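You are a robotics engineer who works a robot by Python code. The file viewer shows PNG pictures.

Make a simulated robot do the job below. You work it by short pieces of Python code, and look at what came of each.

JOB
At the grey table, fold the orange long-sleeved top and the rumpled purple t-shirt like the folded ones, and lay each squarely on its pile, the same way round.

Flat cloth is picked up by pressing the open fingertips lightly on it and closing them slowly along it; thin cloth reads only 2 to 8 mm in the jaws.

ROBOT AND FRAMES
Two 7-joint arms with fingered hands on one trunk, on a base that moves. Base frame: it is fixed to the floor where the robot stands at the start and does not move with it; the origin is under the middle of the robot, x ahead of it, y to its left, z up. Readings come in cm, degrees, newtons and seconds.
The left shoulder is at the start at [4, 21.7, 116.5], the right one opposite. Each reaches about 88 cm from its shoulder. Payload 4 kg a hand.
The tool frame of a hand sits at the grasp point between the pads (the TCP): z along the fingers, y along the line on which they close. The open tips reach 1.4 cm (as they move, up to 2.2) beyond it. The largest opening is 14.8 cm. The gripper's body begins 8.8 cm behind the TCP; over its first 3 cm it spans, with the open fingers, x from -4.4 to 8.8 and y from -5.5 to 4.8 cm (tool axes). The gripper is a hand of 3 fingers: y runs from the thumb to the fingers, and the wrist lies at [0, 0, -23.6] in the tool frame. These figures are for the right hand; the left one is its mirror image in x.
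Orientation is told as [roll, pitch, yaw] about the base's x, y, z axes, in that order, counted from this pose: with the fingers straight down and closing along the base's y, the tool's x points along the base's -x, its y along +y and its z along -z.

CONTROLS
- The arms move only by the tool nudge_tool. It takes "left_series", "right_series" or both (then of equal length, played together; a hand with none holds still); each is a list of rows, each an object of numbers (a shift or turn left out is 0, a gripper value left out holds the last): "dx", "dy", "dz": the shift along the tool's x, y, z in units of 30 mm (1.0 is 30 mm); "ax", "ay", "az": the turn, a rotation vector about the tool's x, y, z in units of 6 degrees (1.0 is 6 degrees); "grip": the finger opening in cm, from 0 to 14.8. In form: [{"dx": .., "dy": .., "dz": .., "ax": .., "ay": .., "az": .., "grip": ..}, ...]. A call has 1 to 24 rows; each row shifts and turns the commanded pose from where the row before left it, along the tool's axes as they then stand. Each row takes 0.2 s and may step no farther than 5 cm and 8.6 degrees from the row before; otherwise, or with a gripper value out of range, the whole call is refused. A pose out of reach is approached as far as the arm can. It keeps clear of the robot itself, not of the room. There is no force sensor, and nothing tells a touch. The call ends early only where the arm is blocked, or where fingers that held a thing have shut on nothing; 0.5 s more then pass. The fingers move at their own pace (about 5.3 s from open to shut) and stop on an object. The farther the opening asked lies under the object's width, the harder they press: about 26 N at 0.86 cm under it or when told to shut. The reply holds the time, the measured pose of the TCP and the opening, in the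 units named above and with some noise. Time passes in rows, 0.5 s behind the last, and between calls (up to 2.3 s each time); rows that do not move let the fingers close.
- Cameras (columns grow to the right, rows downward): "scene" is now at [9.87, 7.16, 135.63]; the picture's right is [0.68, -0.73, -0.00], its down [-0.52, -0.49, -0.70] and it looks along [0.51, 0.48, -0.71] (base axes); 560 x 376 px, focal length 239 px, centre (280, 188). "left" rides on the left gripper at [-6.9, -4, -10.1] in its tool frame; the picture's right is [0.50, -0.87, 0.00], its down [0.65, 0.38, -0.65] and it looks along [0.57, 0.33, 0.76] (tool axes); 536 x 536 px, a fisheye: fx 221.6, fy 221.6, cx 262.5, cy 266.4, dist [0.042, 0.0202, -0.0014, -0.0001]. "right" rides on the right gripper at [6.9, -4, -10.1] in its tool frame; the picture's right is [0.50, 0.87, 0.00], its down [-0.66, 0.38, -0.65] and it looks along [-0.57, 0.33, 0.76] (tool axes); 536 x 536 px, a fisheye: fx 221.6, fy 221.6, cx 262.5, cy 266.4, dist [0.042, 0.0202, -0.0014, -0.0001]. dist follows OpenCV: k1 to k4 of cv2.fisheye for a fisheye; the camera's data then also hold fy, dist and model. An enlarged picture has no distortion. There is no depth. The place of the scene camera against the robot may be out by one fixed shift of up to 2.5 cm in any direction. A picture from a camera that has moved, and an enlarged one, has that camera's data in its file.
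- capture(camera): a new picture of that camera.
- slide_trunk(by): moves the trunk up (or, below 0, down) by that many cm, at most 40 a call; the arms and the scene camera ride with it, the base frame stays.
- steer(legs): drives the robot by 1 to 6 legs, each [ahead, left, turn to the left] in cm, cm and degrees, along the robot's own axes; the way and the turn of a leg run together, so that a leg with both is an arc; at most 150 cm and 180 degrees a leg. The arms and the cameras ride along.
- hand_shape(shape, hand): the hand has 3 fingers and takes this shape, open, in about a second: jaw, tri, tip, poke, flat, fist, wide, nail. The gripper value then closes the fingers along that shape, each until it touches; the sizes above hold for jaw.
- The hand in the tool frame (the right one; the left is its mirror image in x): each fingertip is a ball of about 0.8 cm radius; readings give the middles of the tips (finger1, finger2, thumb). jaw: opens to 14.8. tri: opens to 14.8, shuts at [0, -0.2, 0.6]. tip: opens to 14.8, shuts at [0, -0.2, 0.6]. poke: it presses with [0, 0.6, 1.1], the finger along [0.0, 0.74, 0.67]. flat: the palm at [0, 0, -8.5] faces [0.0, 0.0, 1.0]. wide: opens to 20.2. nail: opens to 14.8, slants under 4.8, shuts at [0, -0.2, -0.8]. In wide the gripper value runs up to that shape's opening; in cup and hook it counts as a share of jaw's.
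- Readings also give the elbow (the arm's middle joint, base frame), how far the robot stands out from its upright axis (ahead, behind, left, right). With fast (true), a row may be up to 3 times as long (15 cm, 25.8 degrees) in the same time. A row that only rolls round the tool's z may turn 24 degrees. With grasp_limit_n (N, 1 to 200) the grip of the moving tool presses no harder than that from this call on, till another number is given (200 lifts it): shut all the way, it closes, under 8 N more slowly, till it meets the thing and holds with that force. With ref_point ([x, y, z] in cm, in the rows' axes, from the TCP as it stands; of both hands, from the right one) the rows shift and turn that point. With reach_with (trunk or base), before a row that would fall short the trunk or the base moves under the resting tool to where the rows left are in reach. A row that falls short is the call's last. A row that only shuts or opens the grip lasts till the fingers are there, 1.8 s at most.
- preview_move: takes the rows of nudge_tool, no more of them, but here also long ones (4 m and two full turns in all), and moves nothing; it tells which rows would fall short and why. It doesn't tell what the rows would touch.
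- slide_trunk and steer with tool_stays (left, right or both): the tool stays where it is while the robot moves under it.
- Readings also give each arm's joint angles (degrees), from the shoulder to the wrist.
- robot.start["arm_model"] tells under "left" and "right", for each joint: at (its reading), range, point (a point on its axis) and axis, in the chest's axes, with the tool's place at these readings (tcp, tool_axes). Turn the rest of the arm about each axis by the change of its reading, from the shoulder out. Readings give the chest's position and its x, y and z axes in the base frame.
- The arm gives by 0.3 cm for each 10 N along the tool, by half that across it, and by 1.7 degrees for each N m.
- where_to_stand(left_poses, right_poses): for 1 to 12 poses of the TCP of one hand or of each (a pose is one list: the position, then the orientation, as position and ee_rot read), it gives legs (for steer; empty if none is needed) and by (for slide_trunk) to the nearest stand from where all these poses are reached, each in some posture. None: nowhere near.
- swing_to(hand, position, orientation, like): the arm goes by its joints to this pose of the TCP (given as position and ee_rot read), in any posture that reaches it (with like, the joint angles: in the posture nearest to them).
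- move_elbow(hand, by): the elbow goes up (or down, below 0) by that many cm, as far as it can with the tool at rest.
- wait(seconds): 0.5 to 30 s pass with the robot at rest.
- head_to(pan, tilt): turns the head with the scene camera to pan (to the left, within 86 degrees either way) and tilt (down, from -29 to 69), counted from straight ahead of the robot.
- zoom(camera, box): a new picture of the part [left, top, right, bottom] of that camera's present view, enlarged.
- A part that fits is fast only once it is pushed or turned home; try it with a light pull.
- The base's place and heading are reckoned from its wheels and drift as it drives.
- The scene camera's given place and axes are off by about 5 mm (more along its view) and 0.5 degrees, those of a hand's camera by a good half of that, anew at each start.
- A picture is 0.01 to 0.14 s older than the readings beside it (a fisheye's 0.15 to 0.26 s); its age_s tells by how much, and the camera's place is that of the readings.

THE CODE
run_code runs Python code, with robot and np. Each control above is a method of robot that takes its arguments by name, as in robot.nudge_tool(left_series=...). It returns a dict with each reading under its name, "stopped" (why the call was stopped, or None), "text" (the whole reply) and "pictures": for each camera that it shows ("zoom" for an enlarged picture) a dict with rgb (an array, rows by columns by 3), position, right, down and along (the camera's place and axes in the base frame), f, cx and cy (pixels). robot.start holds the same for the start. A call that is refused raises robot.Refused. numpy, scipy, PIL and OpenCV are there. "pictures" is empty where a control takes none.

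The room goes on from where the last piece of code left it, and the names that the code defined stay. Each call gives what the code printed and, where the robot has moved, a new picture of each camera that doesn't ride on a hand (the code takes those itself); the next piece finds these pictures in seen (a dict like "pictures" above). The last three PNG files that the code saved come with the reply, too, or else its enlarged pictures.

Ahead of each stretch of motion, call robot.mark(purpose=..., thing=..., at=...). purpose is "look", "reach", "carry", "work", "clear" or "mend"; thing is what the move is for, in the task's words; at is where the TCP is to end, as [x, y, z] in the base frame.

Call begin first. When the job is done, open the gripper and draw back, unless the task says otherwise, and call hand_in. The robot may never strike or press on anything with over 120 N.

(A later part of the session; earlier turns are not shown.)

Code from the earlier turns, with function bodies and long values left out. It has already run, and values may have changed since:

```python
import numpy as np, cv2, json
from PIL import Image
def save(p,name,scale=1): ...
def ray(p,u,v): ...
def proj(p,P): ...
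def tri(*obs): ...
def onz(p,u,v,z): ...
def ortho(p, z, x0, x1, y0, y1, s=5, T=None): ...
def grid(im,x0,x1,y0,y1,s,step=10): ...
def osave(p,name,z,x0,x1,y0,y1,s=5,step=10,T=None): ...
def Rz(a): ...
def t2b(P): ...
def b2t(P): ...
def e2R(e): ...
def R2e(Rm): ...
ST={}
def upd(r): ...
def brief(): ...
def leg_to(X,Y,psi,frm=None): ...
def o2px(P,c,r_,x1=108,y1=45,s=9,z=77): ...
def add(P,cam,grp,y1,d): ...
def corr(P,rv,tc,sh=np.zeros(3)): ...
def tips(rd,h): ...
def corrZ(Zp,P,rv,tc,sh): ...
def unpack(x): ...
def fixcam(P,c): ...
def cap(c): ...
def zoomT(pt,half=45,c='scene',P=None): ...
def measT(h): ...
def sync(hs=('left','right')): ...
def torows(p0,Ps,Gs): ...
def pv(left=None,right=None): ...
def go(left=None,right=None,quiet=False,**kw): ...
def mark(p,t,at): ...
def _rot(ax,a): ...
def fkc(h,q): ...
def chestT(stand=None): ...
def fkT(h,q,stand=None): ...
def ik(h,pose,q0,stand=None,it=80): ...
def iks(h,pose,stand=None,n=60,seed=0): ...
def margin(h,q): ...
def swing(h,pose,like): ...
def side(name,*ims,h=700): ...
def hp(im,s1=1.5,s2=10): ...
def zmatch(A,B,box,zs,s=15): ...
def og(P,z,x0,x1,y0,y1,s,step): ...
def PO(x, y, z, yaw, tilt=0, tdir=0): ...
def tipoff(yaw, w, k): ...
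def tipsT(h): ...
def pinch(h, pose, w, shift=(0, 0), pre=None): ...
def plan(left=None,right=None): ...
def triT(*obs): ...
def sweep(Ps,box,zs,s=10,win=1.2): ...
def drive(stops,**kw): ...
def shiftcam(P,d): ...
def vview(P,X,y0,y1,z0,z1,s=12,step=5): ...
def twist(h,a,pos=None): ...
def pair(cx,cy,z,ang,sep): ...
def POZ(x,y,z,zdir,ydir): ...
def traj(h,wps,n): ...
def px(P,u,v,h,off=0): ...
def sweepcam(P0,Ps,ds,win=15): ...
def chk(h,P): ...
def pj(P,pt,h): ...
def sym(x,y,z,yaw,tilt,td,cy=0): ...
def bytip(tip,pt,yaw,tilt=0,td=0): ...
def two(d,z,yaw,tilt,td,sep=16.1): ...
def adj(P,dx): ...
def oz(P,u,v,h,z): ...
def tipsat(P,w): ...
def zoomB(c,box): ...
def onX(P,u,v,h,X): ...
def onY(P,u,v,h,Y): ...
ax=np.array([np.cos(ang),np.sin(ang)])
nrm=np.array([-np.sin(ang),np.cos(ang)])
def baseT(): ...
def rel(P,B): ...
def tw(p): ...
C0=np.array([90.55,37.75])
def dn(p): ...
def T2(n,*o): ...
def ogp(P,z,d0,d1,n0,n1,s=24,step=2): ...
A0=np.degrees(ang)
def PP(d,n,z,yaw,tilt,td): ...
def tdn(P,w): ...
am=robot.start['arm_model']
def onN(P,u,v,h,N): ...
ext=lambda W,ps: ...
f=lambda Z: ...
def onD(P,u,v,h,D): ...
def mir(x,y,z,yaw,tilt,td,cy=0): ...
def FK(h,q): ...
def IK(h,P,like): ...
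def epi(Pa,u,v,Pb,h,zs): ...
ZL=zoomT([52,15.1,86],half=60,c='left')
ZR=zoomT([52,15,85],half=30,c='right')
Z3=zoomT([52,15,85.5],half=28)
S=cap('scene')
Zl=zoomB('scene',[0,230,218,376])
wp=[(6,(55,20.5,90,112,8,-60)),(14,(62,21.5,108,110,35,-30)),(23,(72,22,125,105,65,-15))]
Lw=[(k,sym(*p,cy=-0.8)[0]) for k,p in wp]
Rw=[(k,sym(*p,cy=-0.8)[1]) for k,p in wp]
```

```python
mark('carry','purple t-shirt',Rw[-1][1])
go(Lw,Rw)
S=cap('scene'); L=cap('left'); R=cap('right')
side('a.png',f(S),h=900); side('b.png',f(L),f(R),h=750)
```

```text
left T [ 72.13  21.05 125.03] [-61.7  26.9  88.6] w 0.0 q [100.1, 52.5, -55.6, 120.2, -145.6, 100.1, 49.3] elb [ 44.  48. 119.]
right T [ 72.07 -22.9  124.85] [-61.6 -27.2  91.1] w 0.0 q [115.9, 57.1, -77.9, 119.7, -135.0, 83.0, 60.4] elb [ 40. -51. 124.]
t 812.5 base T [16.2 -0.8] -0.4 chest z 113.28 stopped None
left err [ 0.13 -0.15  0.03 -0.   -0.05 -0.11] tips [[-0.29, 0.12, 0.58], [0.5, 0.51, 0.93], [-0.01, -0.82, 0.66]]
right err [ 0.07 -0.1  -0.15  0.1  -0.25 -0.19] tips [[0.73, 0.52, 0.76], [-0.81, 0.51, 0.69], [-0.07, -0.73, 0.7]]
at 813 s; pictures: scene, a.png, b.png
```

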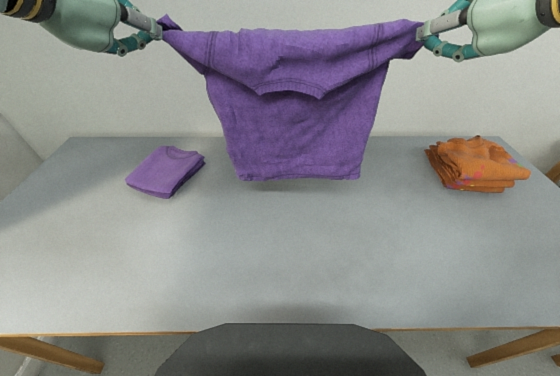

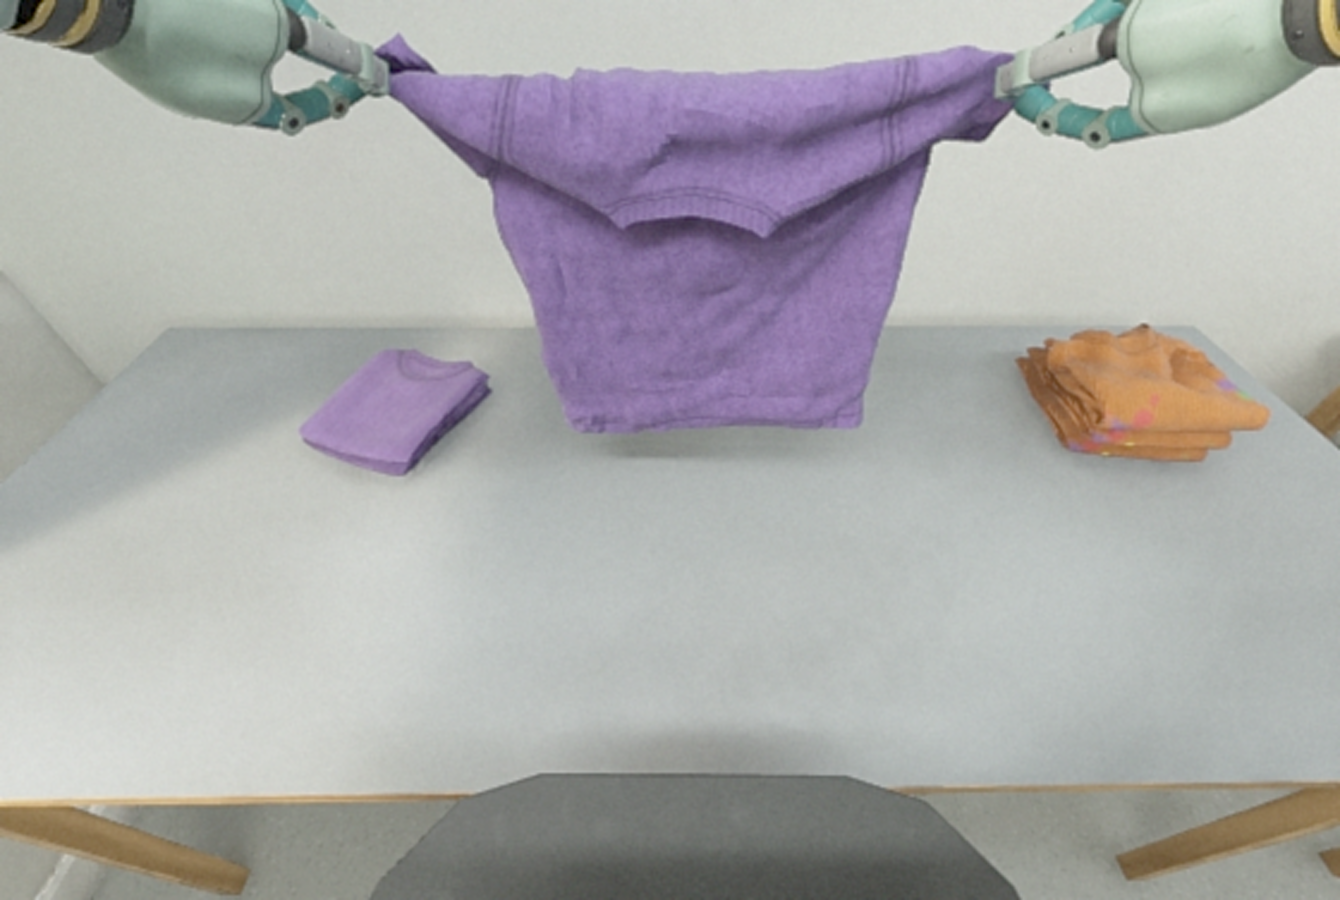

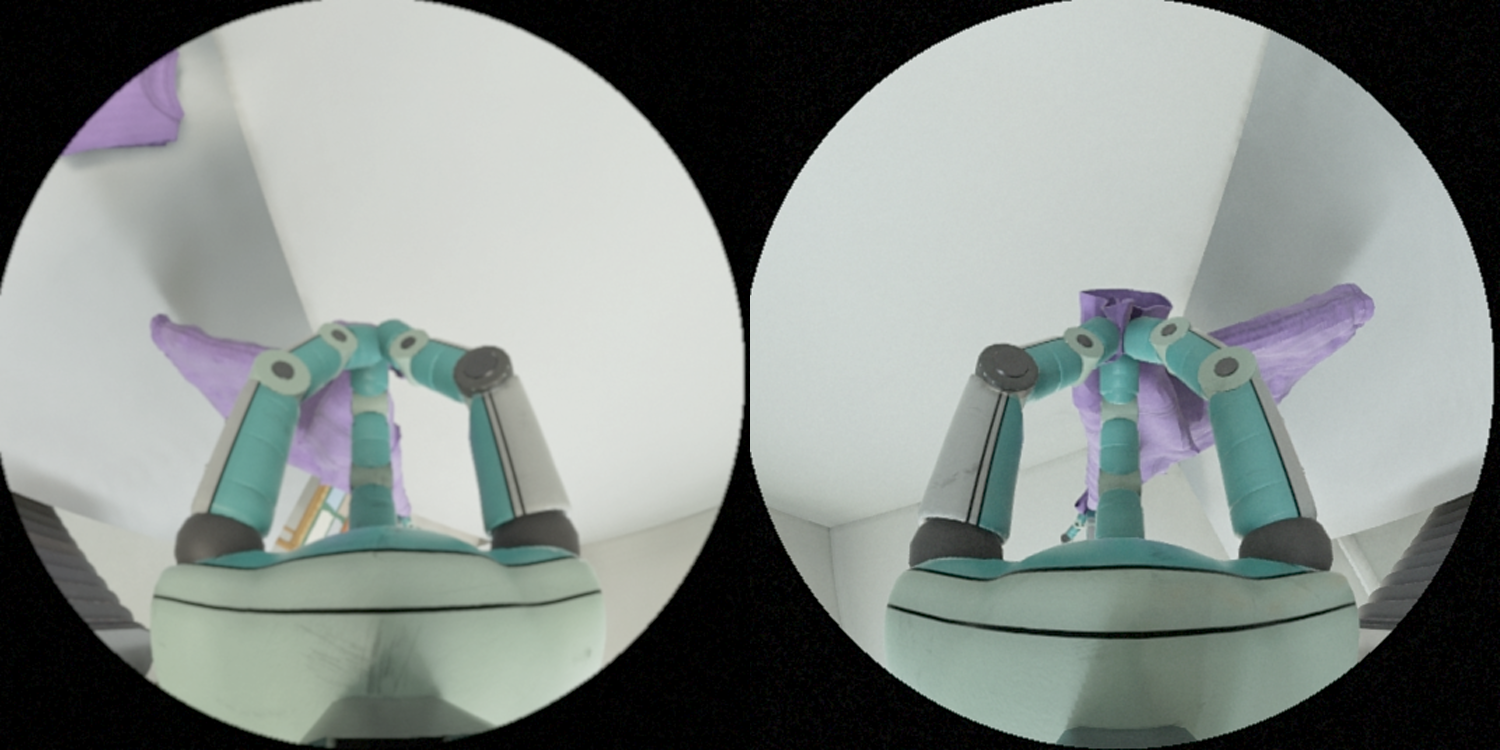

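```python
def onX(P,u,v,h,X):
    a=np.array(oz(P,u,v,h,100.),float); k=np.asarray(P['rgb']).shape[0]/h
    a=b2t(onz(P,u*k,v*k,100.)); c=b2t(P['position']); return (c+(a-c)*(X-c[0])/(a[0]-c[0])).round(1)
for nm,(u,v) in dict(hemL=(577,432),hemR=(860,428),seamL=(508,78),seamR=(905,60),pitL=(490,180),pitR=(930,143),top=(700,72)).items(): print(nm,onX(S,u,v,900,72.3))
for nm,(u,v) in dict(colL=(622,228),colR=(768,237)).items(): print(nm,[onX(S,u,v,900,X) for X in(66,68,70)])
ZL=zoomT([71,0,115],half=110,c='left'); ZR=zoomT([71,0,115],half=110,c='right')
side('a.png',f(ZL),f(ZR),h=800)
for P in(ZL,ZR):
    k=800/np.asarray(P['rgb']).shape[0]
    print([[ (np.array(proj(P,t2b(onX(S,u,v,900,X))))*k).round(0).tolist() for X in(66,68,70)] for u,v in((622,228),(768,237))])
```

```text
hemL [72.3 10.1 92.6]
hemR [ 72.3 -19.5  93.3]
seamL [ 72.3  11.2 124.5]
seamR [ 72.3 -14.5 125.7]
pitL [ 72.3  13.8 118.1]
pitR [ 72.3 -17.7 120.8]
top [ 72.3  -1.3 124.9]
colL [array([ 66. ,   3.8, 117.4]), array([ 68. ,   4. , 116.5]), array([ 70. ,   4.1, 115.6])]
colR [array([ 66. ,  -6. , 116.8]), array([ 68. ,  -6.4, 115.9]), array([ 70. ,  -6.7, 114.9])]
[[[432.0, 407.0], [439.0, 357.0], [445.0, 311.0]], [[480.0, 438.0], [486.0, 400.0], [489.0, 364.0]]]
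[[[329.0, 431.0], [324.0, 392.0], [320.0, 356.0]], [[395.0, 389.0], [389.0, 337.0], [385.0, 289.0]]]
at 813 s; pictures: a.png
```

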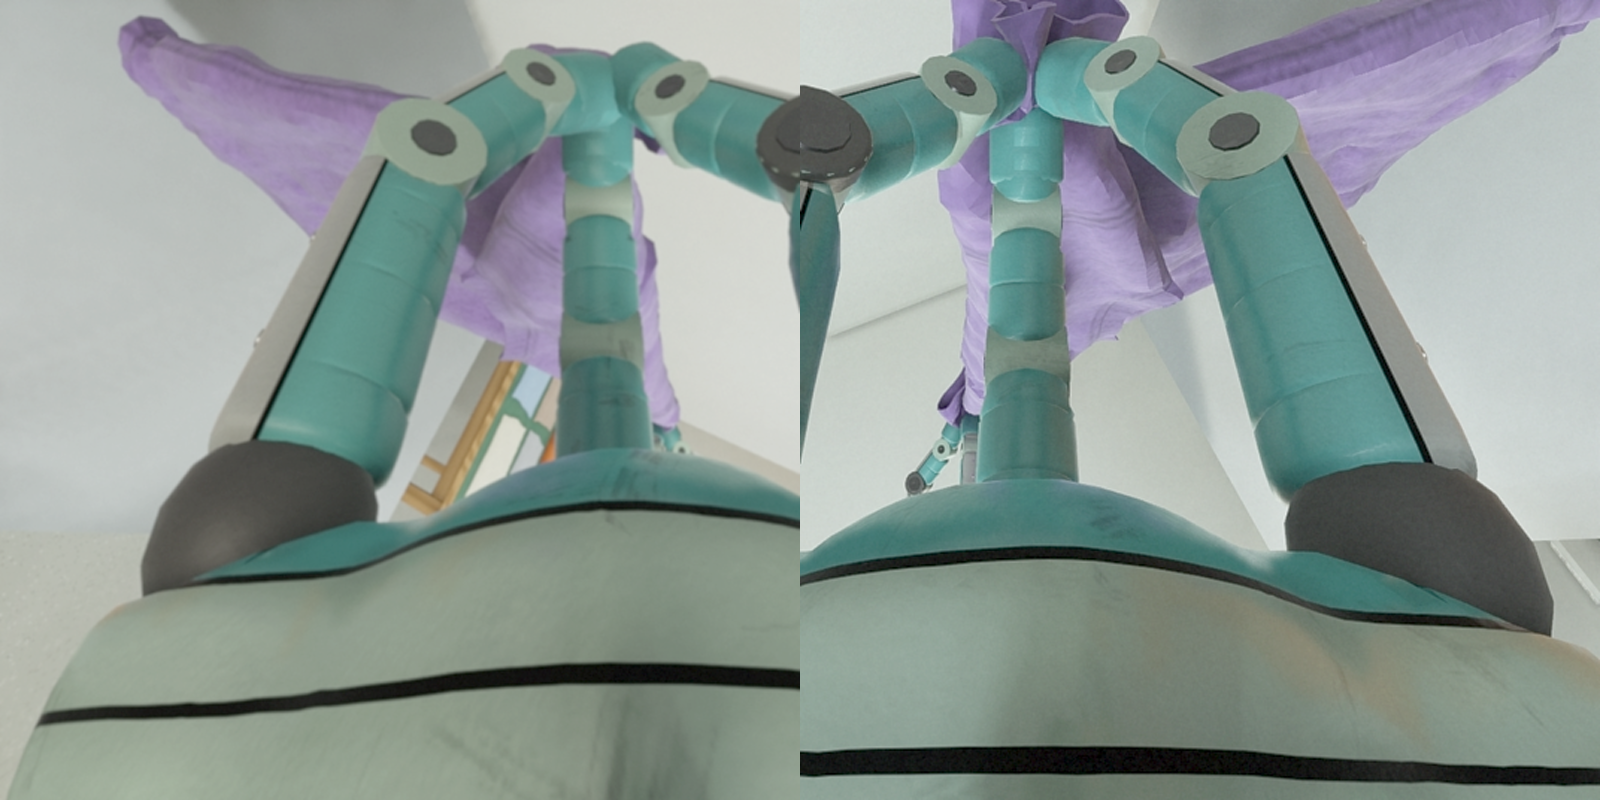

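```python
sh={h:FK(h,ST[h+'_joint angles'])[2][1] for h in('left','right')}; print(sh)
def wristdist(P,B,h,dz=0):
    Pr=rel(P,B); w=np.array(Pr[:3])-23.6*e2R(Pr[3:])[:,2]; return round(float(np.linalg.norm(w-sh[h]-[0,0,dz])),1)
for B in [(17.5,40,-13),(17.5,46,-13),(17.5,46,-10),(17.5,52,-15),(17.5,36,-8)]:
    for dz in(0,-12):
        o=[]
        for (d,n,z,t,td) in [(9,14,85,60,-10),(9,14,85,68,-10),(7,2,85,60,-20),(7,7.3,86,55,-35),(7,7.3,86,62,-35)]:
            o.append((wristdist(PP(d,n,z,90,t,td),B,'left',dz),wristdist(PP(d,-n,z,90,t,-td),B,'right',dz)))
        print(B,dz,o)
```

```text
{'left': array([ 20.39845142,  20.99496663, 113.4011192 ]), 'right': array([ 20.09022886, -22.31598754, 113.32370372])}
(17.5, 40, -13) 0 [(61.5, 60.5), (61.2, 60.0), (58.8, 63.6), (63.2, 61.5), (62.9, 60.7)]
(17.5, 40, -13) -12 [(59.4, 58.4), (58.5, 57.3), (56.6, 61.5), (61.7, 60.0), (60.9, 58.6)]
(17.5, 46, -13) 0 [(62.1, 60.1), (61.6, 59.7), (60.1, 62.4), (63.7, 61.3), (63.3, 60.5)]
(17.5, 46, -13) -12 [(60.0, 58.0), (58.9, 56.9), (58.0, 60.4), (62.2, 59.8), (61.3, 58.5)]
(17.5, 46, -10) 0 [(63.1, 59.0), (62.7, 58.6), (61.2, 61.3), (64.8, 60.2), (64.4, 59.4)]
(17.5, 46, -10) -12 [(61.1, 56.9), (60.1, 55.8), (59.1, 59.2), (63.4, 58.6), (62.4, 57.3)]
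(17.5, 52, -15) 0 [(62.4, 61.1), (61.9, 60.6), (61.3, 62.6), (64.1, 62.4), (63.5, 61.7)]
(17.5, 52, -15) -12 [(60.3, 59.0), (59.3, 57.9), (59.1, 60.5), (62.6, 60.9), (61.5, 59.7)]
(17.5, 36, -8) 0 [(63.2, 59.2), (62.9, 58.8), (60.0, 62.9), (65.0, 60.1), (64.7, 59.3)]
(17.5, 36, -8) -12 [(61.2, 57.1), (60.2, 56.0), (57.9, 60.8), (63.5, 58.5), (62.7, 57.2)]
at 813 s; pictures: none, as the robot has not moved
```

```python
def dr(d,z,yaw,tilt,td,sd,sz,half=22,c=0.7):
    return PP(d-sd,c+half,z+sz,yaw,tilt,td),PP(d+sd,c-half,z-sz,180-yaw,tilt,-td)
DR=[(7,dr(-14.5,118,105,62,-18,0,1.3)),(10,dr(-12.8,112.5,105,58,-20,0,1.3)),(13,dr(-15,108.5,106,52,-22,0.3,1.2)),(17,dr(-22,102.5,107,40,-28,0.7,1.0)),(22,dr(-32,95.5,108,22,-50,1.1,0.6)),(28,dr(-43,91,110,14,-110,1.4,0.2))]
for B in [(10,50,-15),(11,54,-15)]:
    print(B); r=pv([(k,rel(p[0],B)) for k,p in DR],[(k,rel(p[1],B)) for k,p in DR])
    for i,h in enumerate(('left','right')):
        q=np.array(ST[h+'_joint angles'])
        for k,p in DR:
            q=IK(h,rel(p[i],B),q); e=FK(h,q)[2][3]; B0=baseT(); eT=Rz(np.radians(B[2]-B0[2]))@(e-[B0[0],B0[1],0])+[B[0],B[1],0]
            print(h,q.round(0),eT.round(0),np.round(p[i][:3],1))
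```

```text
(10, 50, -15)
left max step 3.4 max turn 4.6
right max step 3.1 max turn 4.6
every row is in reach
left fingertips at the last pose, as now bent (base frame): [[35.5, 53.1, 90.8], [35.7, 52.1, 90.6], [36.4, 53.4, 90.5]]
right fingertips at the last pose, as now bent (base frame): [[53.0, 12.2, 90.0], [53.2, 13.7, 90.3], [54.4, 12.9, 90.0]]
left [  86.   53.  -49.   87. -127.   78.   20.] [ 50.  90. 114.] [ 84.   63.9 119.3]
left [  82.   51.  -50.   83. -126.   76.   17.] [ 50.  90. 112.] [ 85.6  63.3 113.8]
left [  79.   54.  -51.   87. -124.   80.   19.] [ 49.  91. 111.] [ 83.2  64.1 109.7]
left [  76.   61.  -55.   97. -121.   88.   21.] [ 47.  95. 110.] [ 76.2  66.5 103.5]
left [  75.   67.  -61.  105. -117.  102.   20.] [ 44.  97. 110.] [66.4 69.8 96.1]
left [  73.   72.  -67.  115. -117.  114.   22.] [ 42.  99. 110.] [55.6 73.4 91.2]
right [ 105.   37.  -83.  107. -150.   80.   73.] [ 32.   1. 121.] [ 70.   22.2 116.7]
right [  99.   37.  -84.  103. -148.   76.   72.] [ 33.   1. 118.] [ 71.7  21.6 111.2]
right [  97.   38.  -84.  105. -145.   77.   72.] [ 33.   1. 117.] [ 69.9  22.2 107.3]
right [  95.   40.  -85.  113. -138.   83.   74.] [ 32.  -0. 116.] [ 63.6  24.3 101.5]
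right [  92.   41.  -86.  118. -124.   90.   73.] [ 31.  -0. 115.] [54.5 27.4 94.9]
right [  88.   40.  -87.  124. -114.   96.   79.] [ 32.   0. 112.] [44.3 30.8 90.8]
(11, 54, -15)
left max step 2.9 max turn 4.6
right max step 2.7 max turn 4.6
every row is in reach
left fingertips at the last pose, as now bent (base frame): [[37.2, 49.3, 90.8], [37.4, 48.4, 90.6], [38.1, 49.6, 90.5]]
right fingertips at the last pose, as now bent (base frame): [[54.8, 8.5, 89.9], [54.9, 9.9, 90.3], [56.2, 9.2, 90.0]]
left [  87.   50.  -51.   91. -132.   79.   27.] [ 52.  93. 114.] [ 84.   63.9 119.3]
left [  83.   48.  -52.   87. -130.   77.   24.] [ 52.  92. 112.] [ 85.6  63.3 113.8]
left [  80.   51.  -53.   91. -128.   80.   26.] [ 52.  93. 111.] [ 83.2  64.1 109.7]
left [  78.   57.  -56.  101. -125.   88.   28.] [ 49.  97. 110.] [ 76.2  66.5 103.5]
left [  76.   63.  -62.  109. -119.  102.   27.] [ 47.  99. 110.] [66.4 69.8 96.1]
left [  74.   67.  -68.  118. -117.  113.   30.] [ 45. 101. 110.] [55.6 73.4 91.2]
right [ 104.   43.  -82.  107. -147.   77.   69.] [ 30.   3. 121.] [ 70.   22.2 116.7]
right [  98.   42.  -83.  104. -145.   72.   68.] [ 31.   3. 118.] [ 71.7  21.6 111.2]
right [  97.   43.  -84.  106. -141.   74.   68.] [ 31.   3. 117.] [ 69.9  22.2 107.3]
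right [  95.   46.  -85.  113. -134.   80.   69.] [ 30.   2. 116.] [ 63.6  24.3 101.5]
right [  93.   47.  -87.  118. -121.   88.   68.] [ 29.   1. 115.] [54.5 27.4 94.9]
right [  89.   46.  -88.  125. -112.   94.   73.] [ 29.   2. 113.] [44.3 30.8 90.8]
at 813 s; pictures: scene
```

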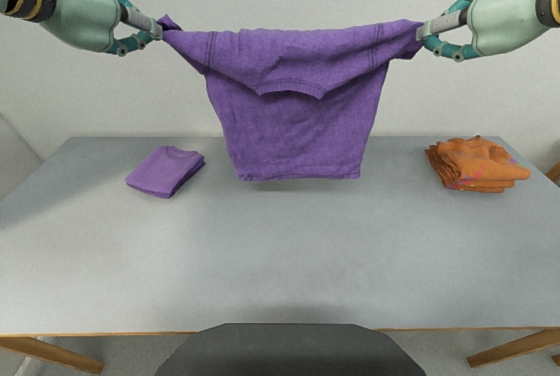

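```python
mark('carry','purple t-shirt',[70,14,125])
drive([(11,47.5,-14)])
S=cap('scene'); side('a.png',f(S),h=900)
```

```text
left T [ 70.    55.2  125.07] [-61.6  26.8  75.7] w 0.0 q [100.2, 52.6, -55.6, 120.2, -145.5, 100.1, 49.2] elb [ 49.  88. 119.]
right T [ 60.11  12.3  124.76] [-61.5 -27.3  78.1] w 0.0 q [115.9, 57.1, -77.9, 119.7, -135.0, 83.0, 60.4] elb [ 22.  -8. 124.]
t 816.0 base T [10.8 47.3] -13.4 chest z 113.28 stopped None
at 816 s; pictures: scene, a.png
```

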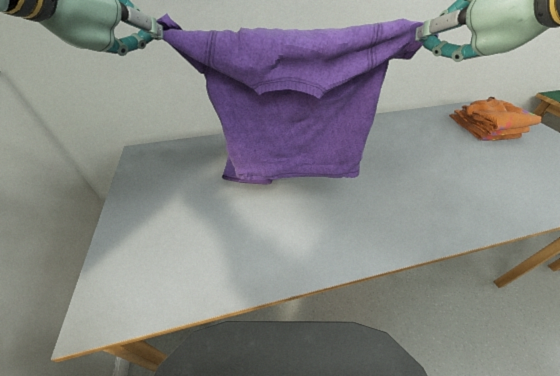

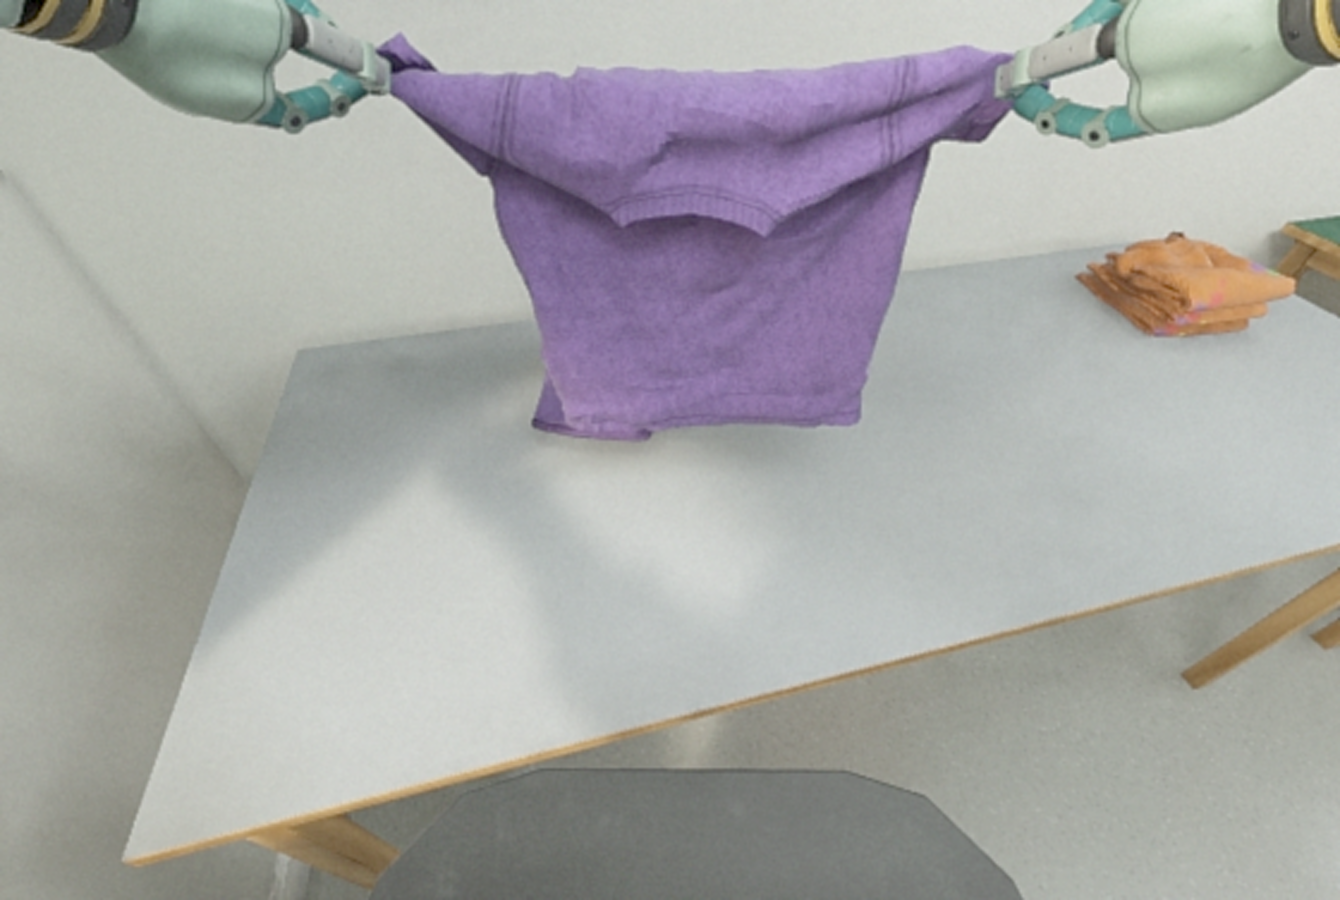

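```python
for nm,(u,v,z) in dict(corner=(123,858,78.2),far=(298,350,78.2),edge=(700,710,78.2),edgeR=(1200,577,78.2),pileL=(534,428,78.4),pileR=(648,441,78.4),wallfloor=(275,880,0)).items():
    p=oz(S,u,v,900,z); print(nm,p,dn(p))
L=cap('left'); 
Zp=zoomT([81,41,80],half=45); ZL=zoomT([88,38,81],half=60,c='left')
side('a.png',f(Zp),f(L),h=700)
r=pv([(k,p[0]) for k,p in DR],[(k,p[1]) for k,p in DR])
```

```text
corner [41.9 85.6 78.2] [-61.3  29.9  78.2]
far [113.   86.6  78.2] [ 5.8 53.4 78.2]
edge [42.5 37.5 78.2] [-45.5 -15.5  78.2]
edgeR [ 43.6 -21.5  78.2] [-25.7 -71.1  78.2]
pileL [85.2 50.1 78.4] [-9.  10.  78.4]
pileR [79.  34.9 78.4] [-10.   -6.4  78.4]
wallfloor [ 57.7 112.8   0. ] [-55.   60.7   0. ]
left max step 3.5 max turn 4.6
right max step 3.2 max turn 4.6
every row is in reach
left fingertips at the last pose, as now bent (base frame): [[19.9, 90.0, 90.6], [19.9, 89.1, 90.4], [20.8, 90.1, 90.3]]
right fingertips at the last pose, as now bent (base frame): [[26.7, 46.1, 90.0], [27.1, 47.5, 90.4], [28.2, 46.5, 90.0]]
at 817 s; pictures: scene, a.png
```

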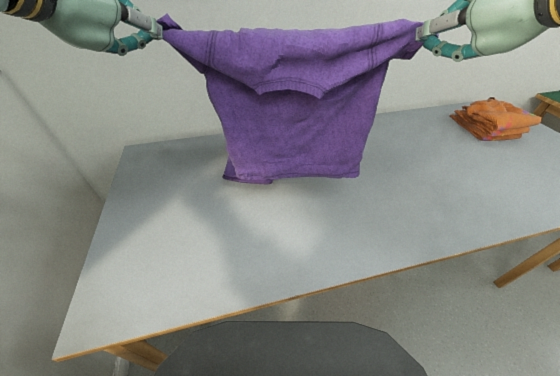

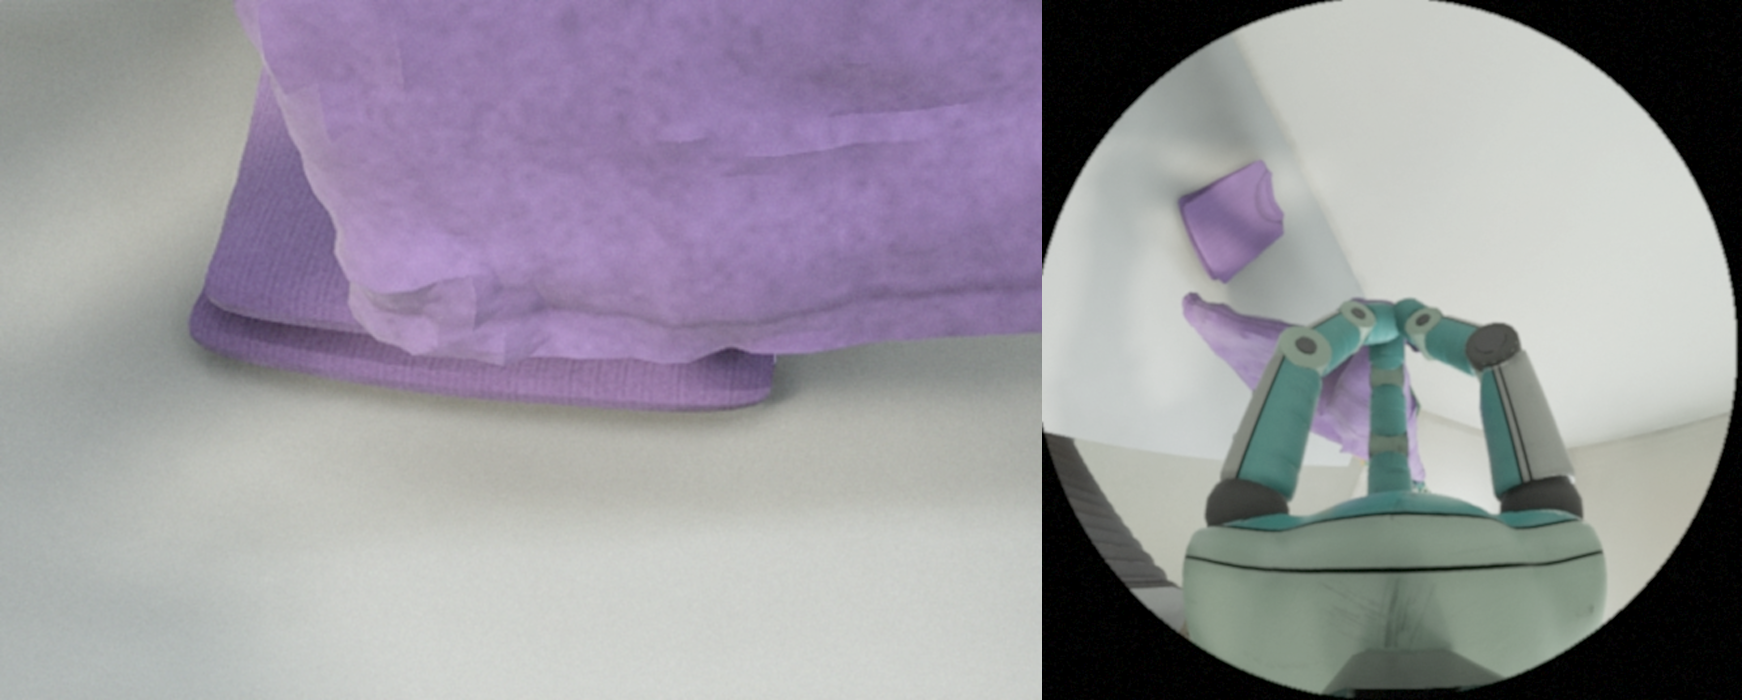

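```python
_d=lambda *a: dr(*a,c=2.0)
DR=[(8,_d(-15,118,105,62,-18,0,1.3)),(11,_d(-13.2,112.5,105,58,-20,0,1.3)),(14,_d(-15.3,108.5,106,52,-22,0.3,1.2)),(18,_d(-22,102.5,107,40,-28,0.7,1.0)),(23,_d(-32,95.5,108,22,-50,1.1,0.6)),(29,_d(-43.5,90.5,110,12,-105,1.4,0.2))]
Lw=[(k,p[0]) for k,p in DR]; Rw=[(k,p[1]) for k,p in DR]
r=pv(Lw,Rw)
if 'every row' in r['text']:
    mark('work','purple t-shirt',Rw[-1][1]); go(Lw,Rw)
    S=cap('scene'); L=cap('left'); R=cap('right'); Z=zoomT([62,48,80],half=125)
    side('a.png',f(Z),h=900); side('b.png',f(L),f(R),h=800)
```

```text
left max step 3.2 max turn 4.6
right max step 2.9 max turn 4.6
every row is in reach
left fingertips at the last pose, as now bent (base frame): [[19.3, 91.3, 90.1], [19.3, 90.3, 89.9], [20.2, 91.4, 89.9]]
right fingertips at the last pose, as now bent (base frame): [[26.1, 47.4, 89.5], [26.5, 48.8, 89.8], [27.6, 47.7, 89.6]]
left T [55.57 74.85 90.68] [ 7.   9.9 92.3] w 0.0 q [72.5, 76.8, -68.4, 115.6, -116.9, 112.1, 17.0] elb [ 38.  99. 111.]
right T [44.23 32.33 90.38] [ 7.1 -9.7 51. ] w 0.0 q [86.8, 33.6, -85.9, 128.9, -119.5, 97.8, 90.4] elb [ 37.   0. 112.]
t 825.1 base T [10.8 47.3] -13.4 chest z 113.47 stopped None
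left err [-0.01  0.1  -0.02  0.05  0.09  0.2 ] tips [[-0.29, 0.12, 0.58], [0.48, 0.48, 0.74], [-0.01, -0.82, 0.66]]
right err [-0.05  0.19  0.08  0.15  0.11  0.1 ] tips [[0.73, 0.52, 0.76], [-0.81, 0.51, 0.69], [-0.03, -0.73, 0.71]]
at 825 s; pictures: scene, a.png, b.png
```

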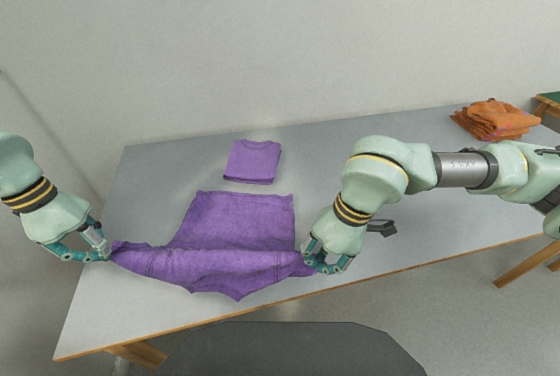

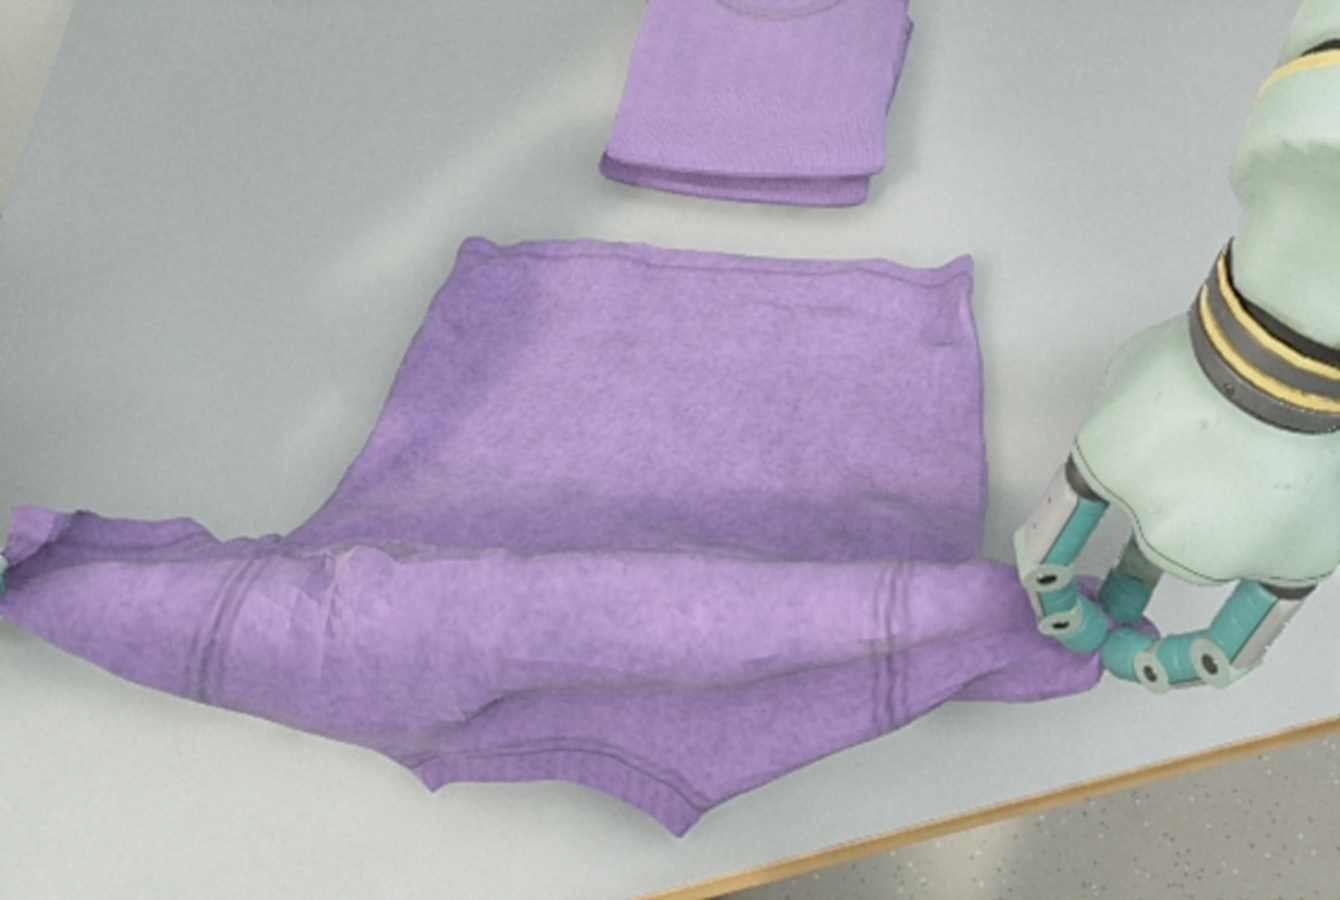

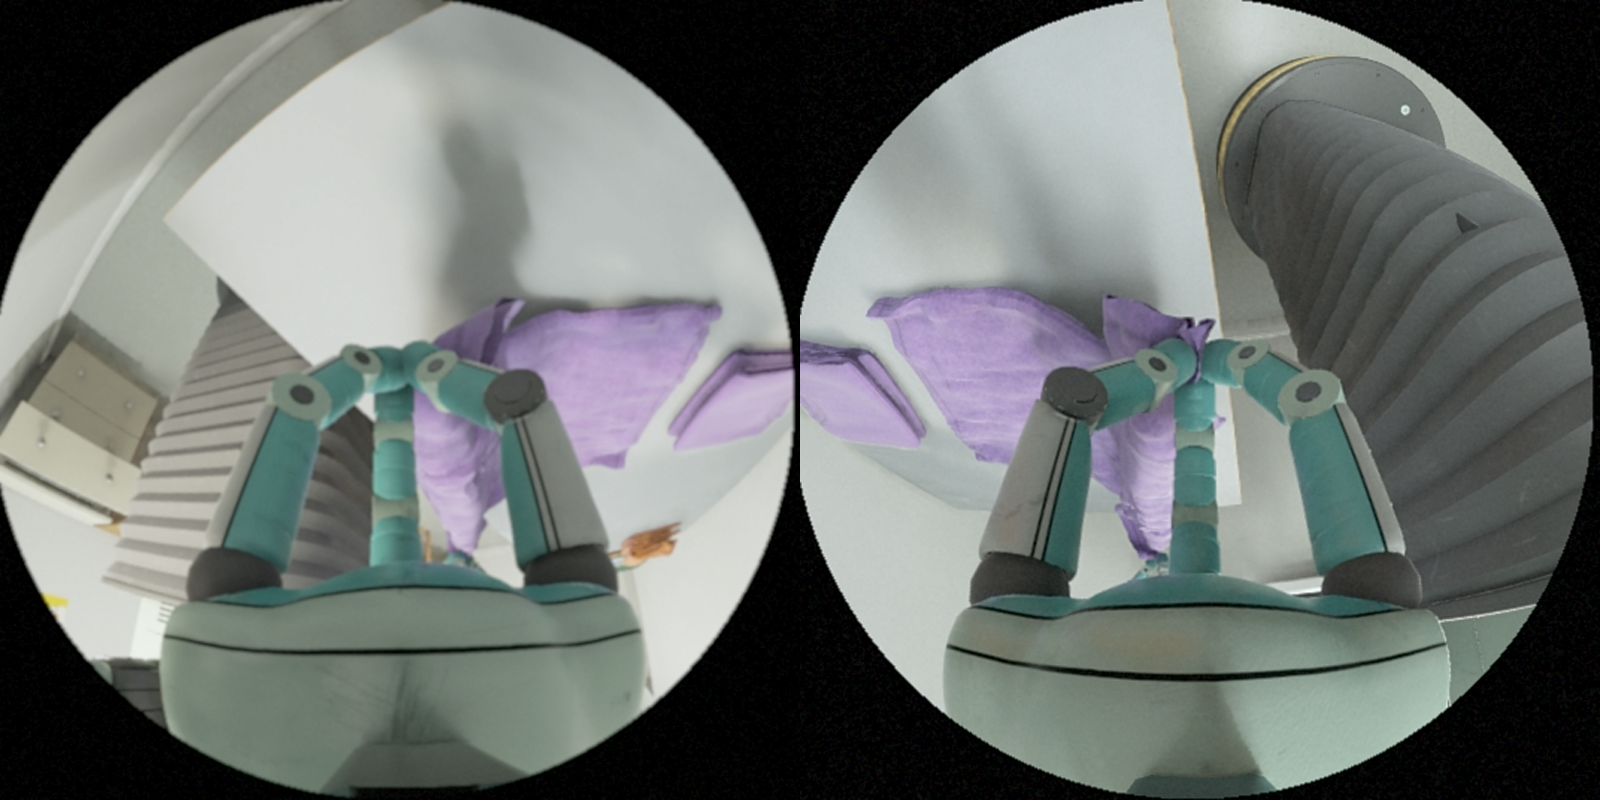

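```python
ZR=zoomT([45,48,83],half=45,c='right')
side('a.png',f(ZR),h=700)
print(epi(Z,682,835,ZR,700,[79,80,81,82,83,84,85]))
print(epi(Z,433,792,ZR,700,[79,81,83,85]))
T2('colR',px(Z,682,835,900),px(R,1225-800,422,800))
Zp=zoomT([85,40,80],half=70)
Image.fromarray(np.hstack([ogp(Zp,82,-14,14,-12,14,28),ogp(Zp,78.6,-22,6,-16,20,28)]).astype(np.uint8)).save('b.png')
```

```text
[(79, [33.9, 43.8], [969.0, -51.0]), (80, [33.7, 43.8], [997.0, -10.0]), (81, [33.5, 43.8], [1027.0, 34.0]), (82, [33.4, 43.9], [1051.0, 84.0]), (83, [33.2, 43.9], [1084.0, 132.0]), (84, [33.0, 43.9], [1118.0, 182.0]), (85, [32.8, 44.0], [1152.0, 239.0])]
[(79, [38.4, 55.1], [675.0, 331.0]), (81, [37.9, 54.8], [713.0, 399.0]), (83, [37.3, 54.4], [761.0, 472.0]), (85, [36.8, 54.1], [807.0, 553.0])]
colR [42.9 49.6 81.8] d,n,z [-48.9  -3.9  81.8] [0.04, 0.04]
at 826 s; pictures: a.png, b.png
```

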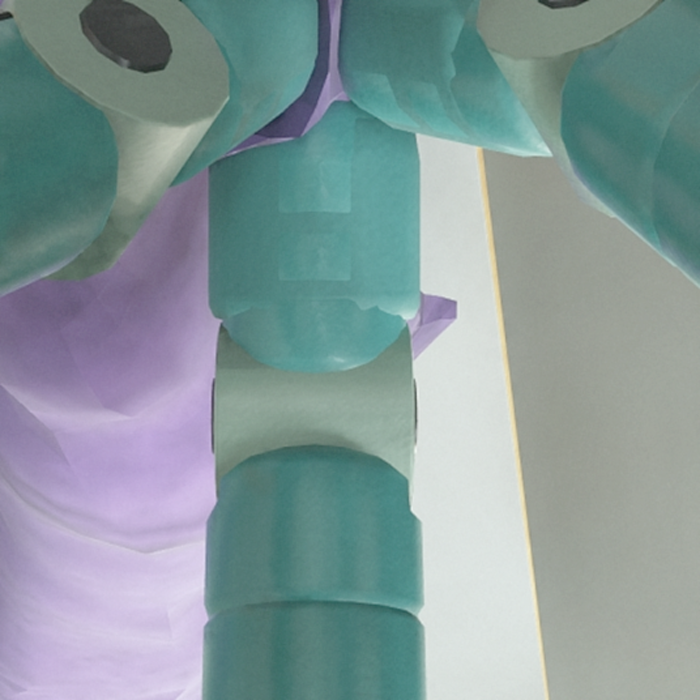

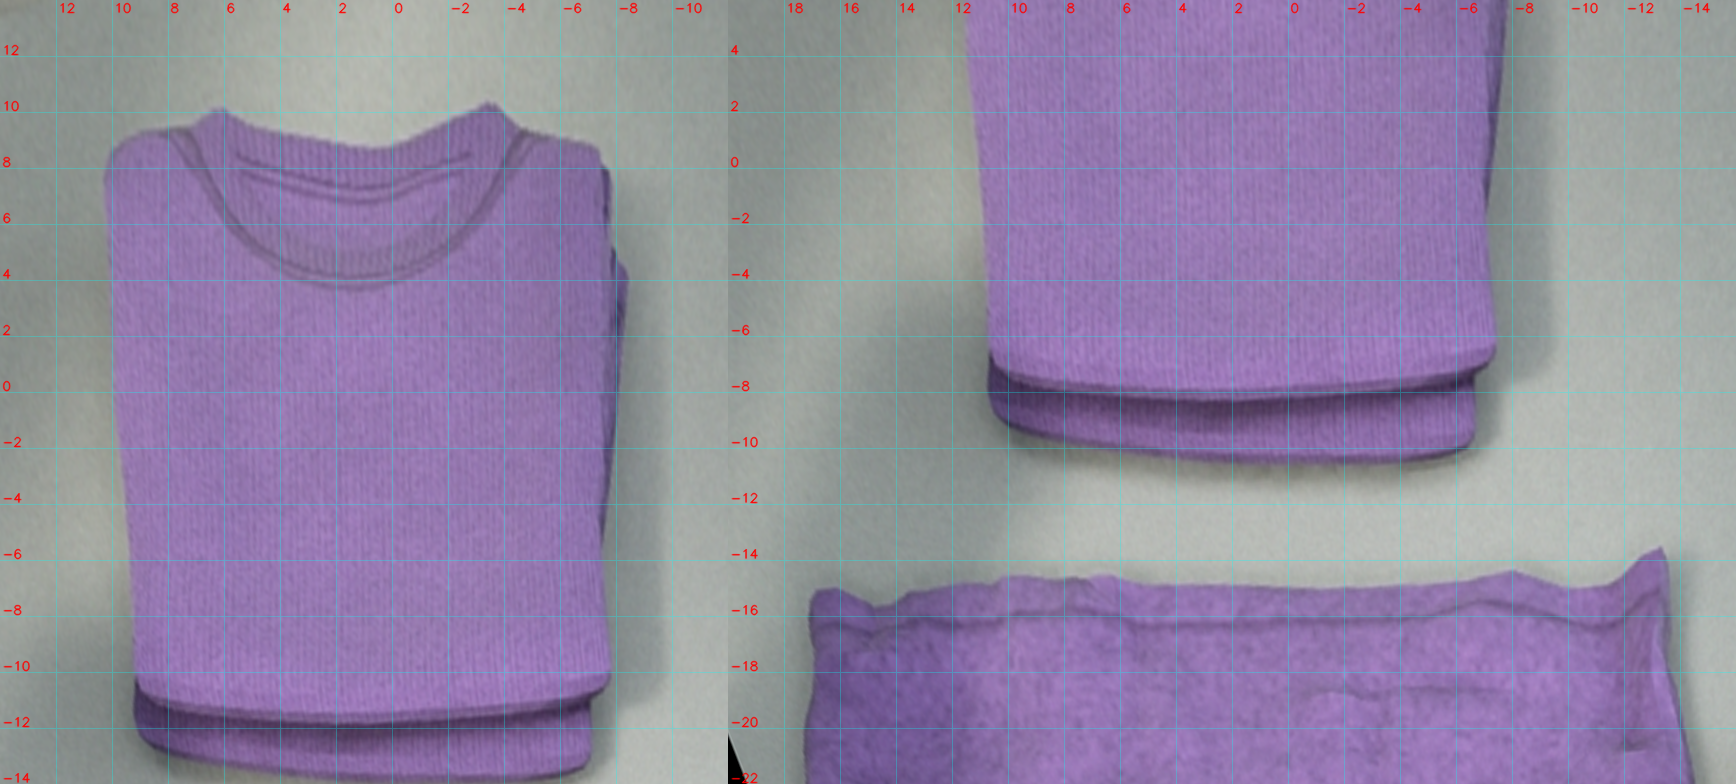

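```python
DR=[(3,_d(-43.3,87.6,110,10,-105,1.4,0.2)),(7,_d(-41.2,84.8,110,7,-100,1.4,0.1)),(11,_d(-39,82.3,110,4,-95,1.4,0)),(14,_d(-38.2,81.0,110,2,-90,1.4,0))]
Lw=[(k,p[0]) for k,p in DR]; Rw=[(k,p[1]) for k,p in DR]
r=pv(Lw,Rw)
if 'every row' in r['text']:
    mark('work','purple t-shirt',Rw[-1][1]); go(Lw,Rw)
    S=cap('scene'); L=cap('left'); R=cap('right'); Z=zoomT([60,51,80],half=125)
    side('a.png',f(Z),h=900); side('b.png',f(L),f(R),h=800)
```

```text
left max step 1.2 max turn 0.8
right max step 1.2 max turn 0.8
every row is in reach
left fingertips at the last pose, as now bent (base frame): [[24.6, 91.9, 80.4], [24.6, 91.0, 80.2], [25.5, 92.1, 80.2]]
right fingertips at the last pose, as now bent (base frame): [[31.4, 47.8, 80.2], [31.9, 49.2, 80.4], [32.8, 48.2, 80.3]]
left T [60.6  73.15 80.95] [ 0.7  2.3 91.5] w 0.0 q [64.7, 67.1, -73.9, 110.2, -131.8, 102.3, 24.9] elb [ 42.  95. 107.]
right T [49.31 30.64 81.08] [ 0.8 -1.9 51.6] w 0.0 q [82.8, 26.7, -97.7, 115.0, -130.2, 96.8, 85.0] elb [ 39.   4. 109.]
t 829.2 base T [10.8 47.3] -13.4 chest z 113.47 stopped None
left err [-0.01  0.07 -0.05  0.02  0.42 -0.01] tips [[-0.29, 0.12, 0.58], [0.48, 0.48, 0.74], [-0.01, -0.82, 0.66]]
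right err [ 0.    0.18  0.08  0.12 -0.02  0.11] tips [[0.73, 0.52, 0.76], [-0.81, 0.51, 0.69], [-0.03, -0.73, 0.71]]
at 829 s; pictures: scene, a.png, b.png
```

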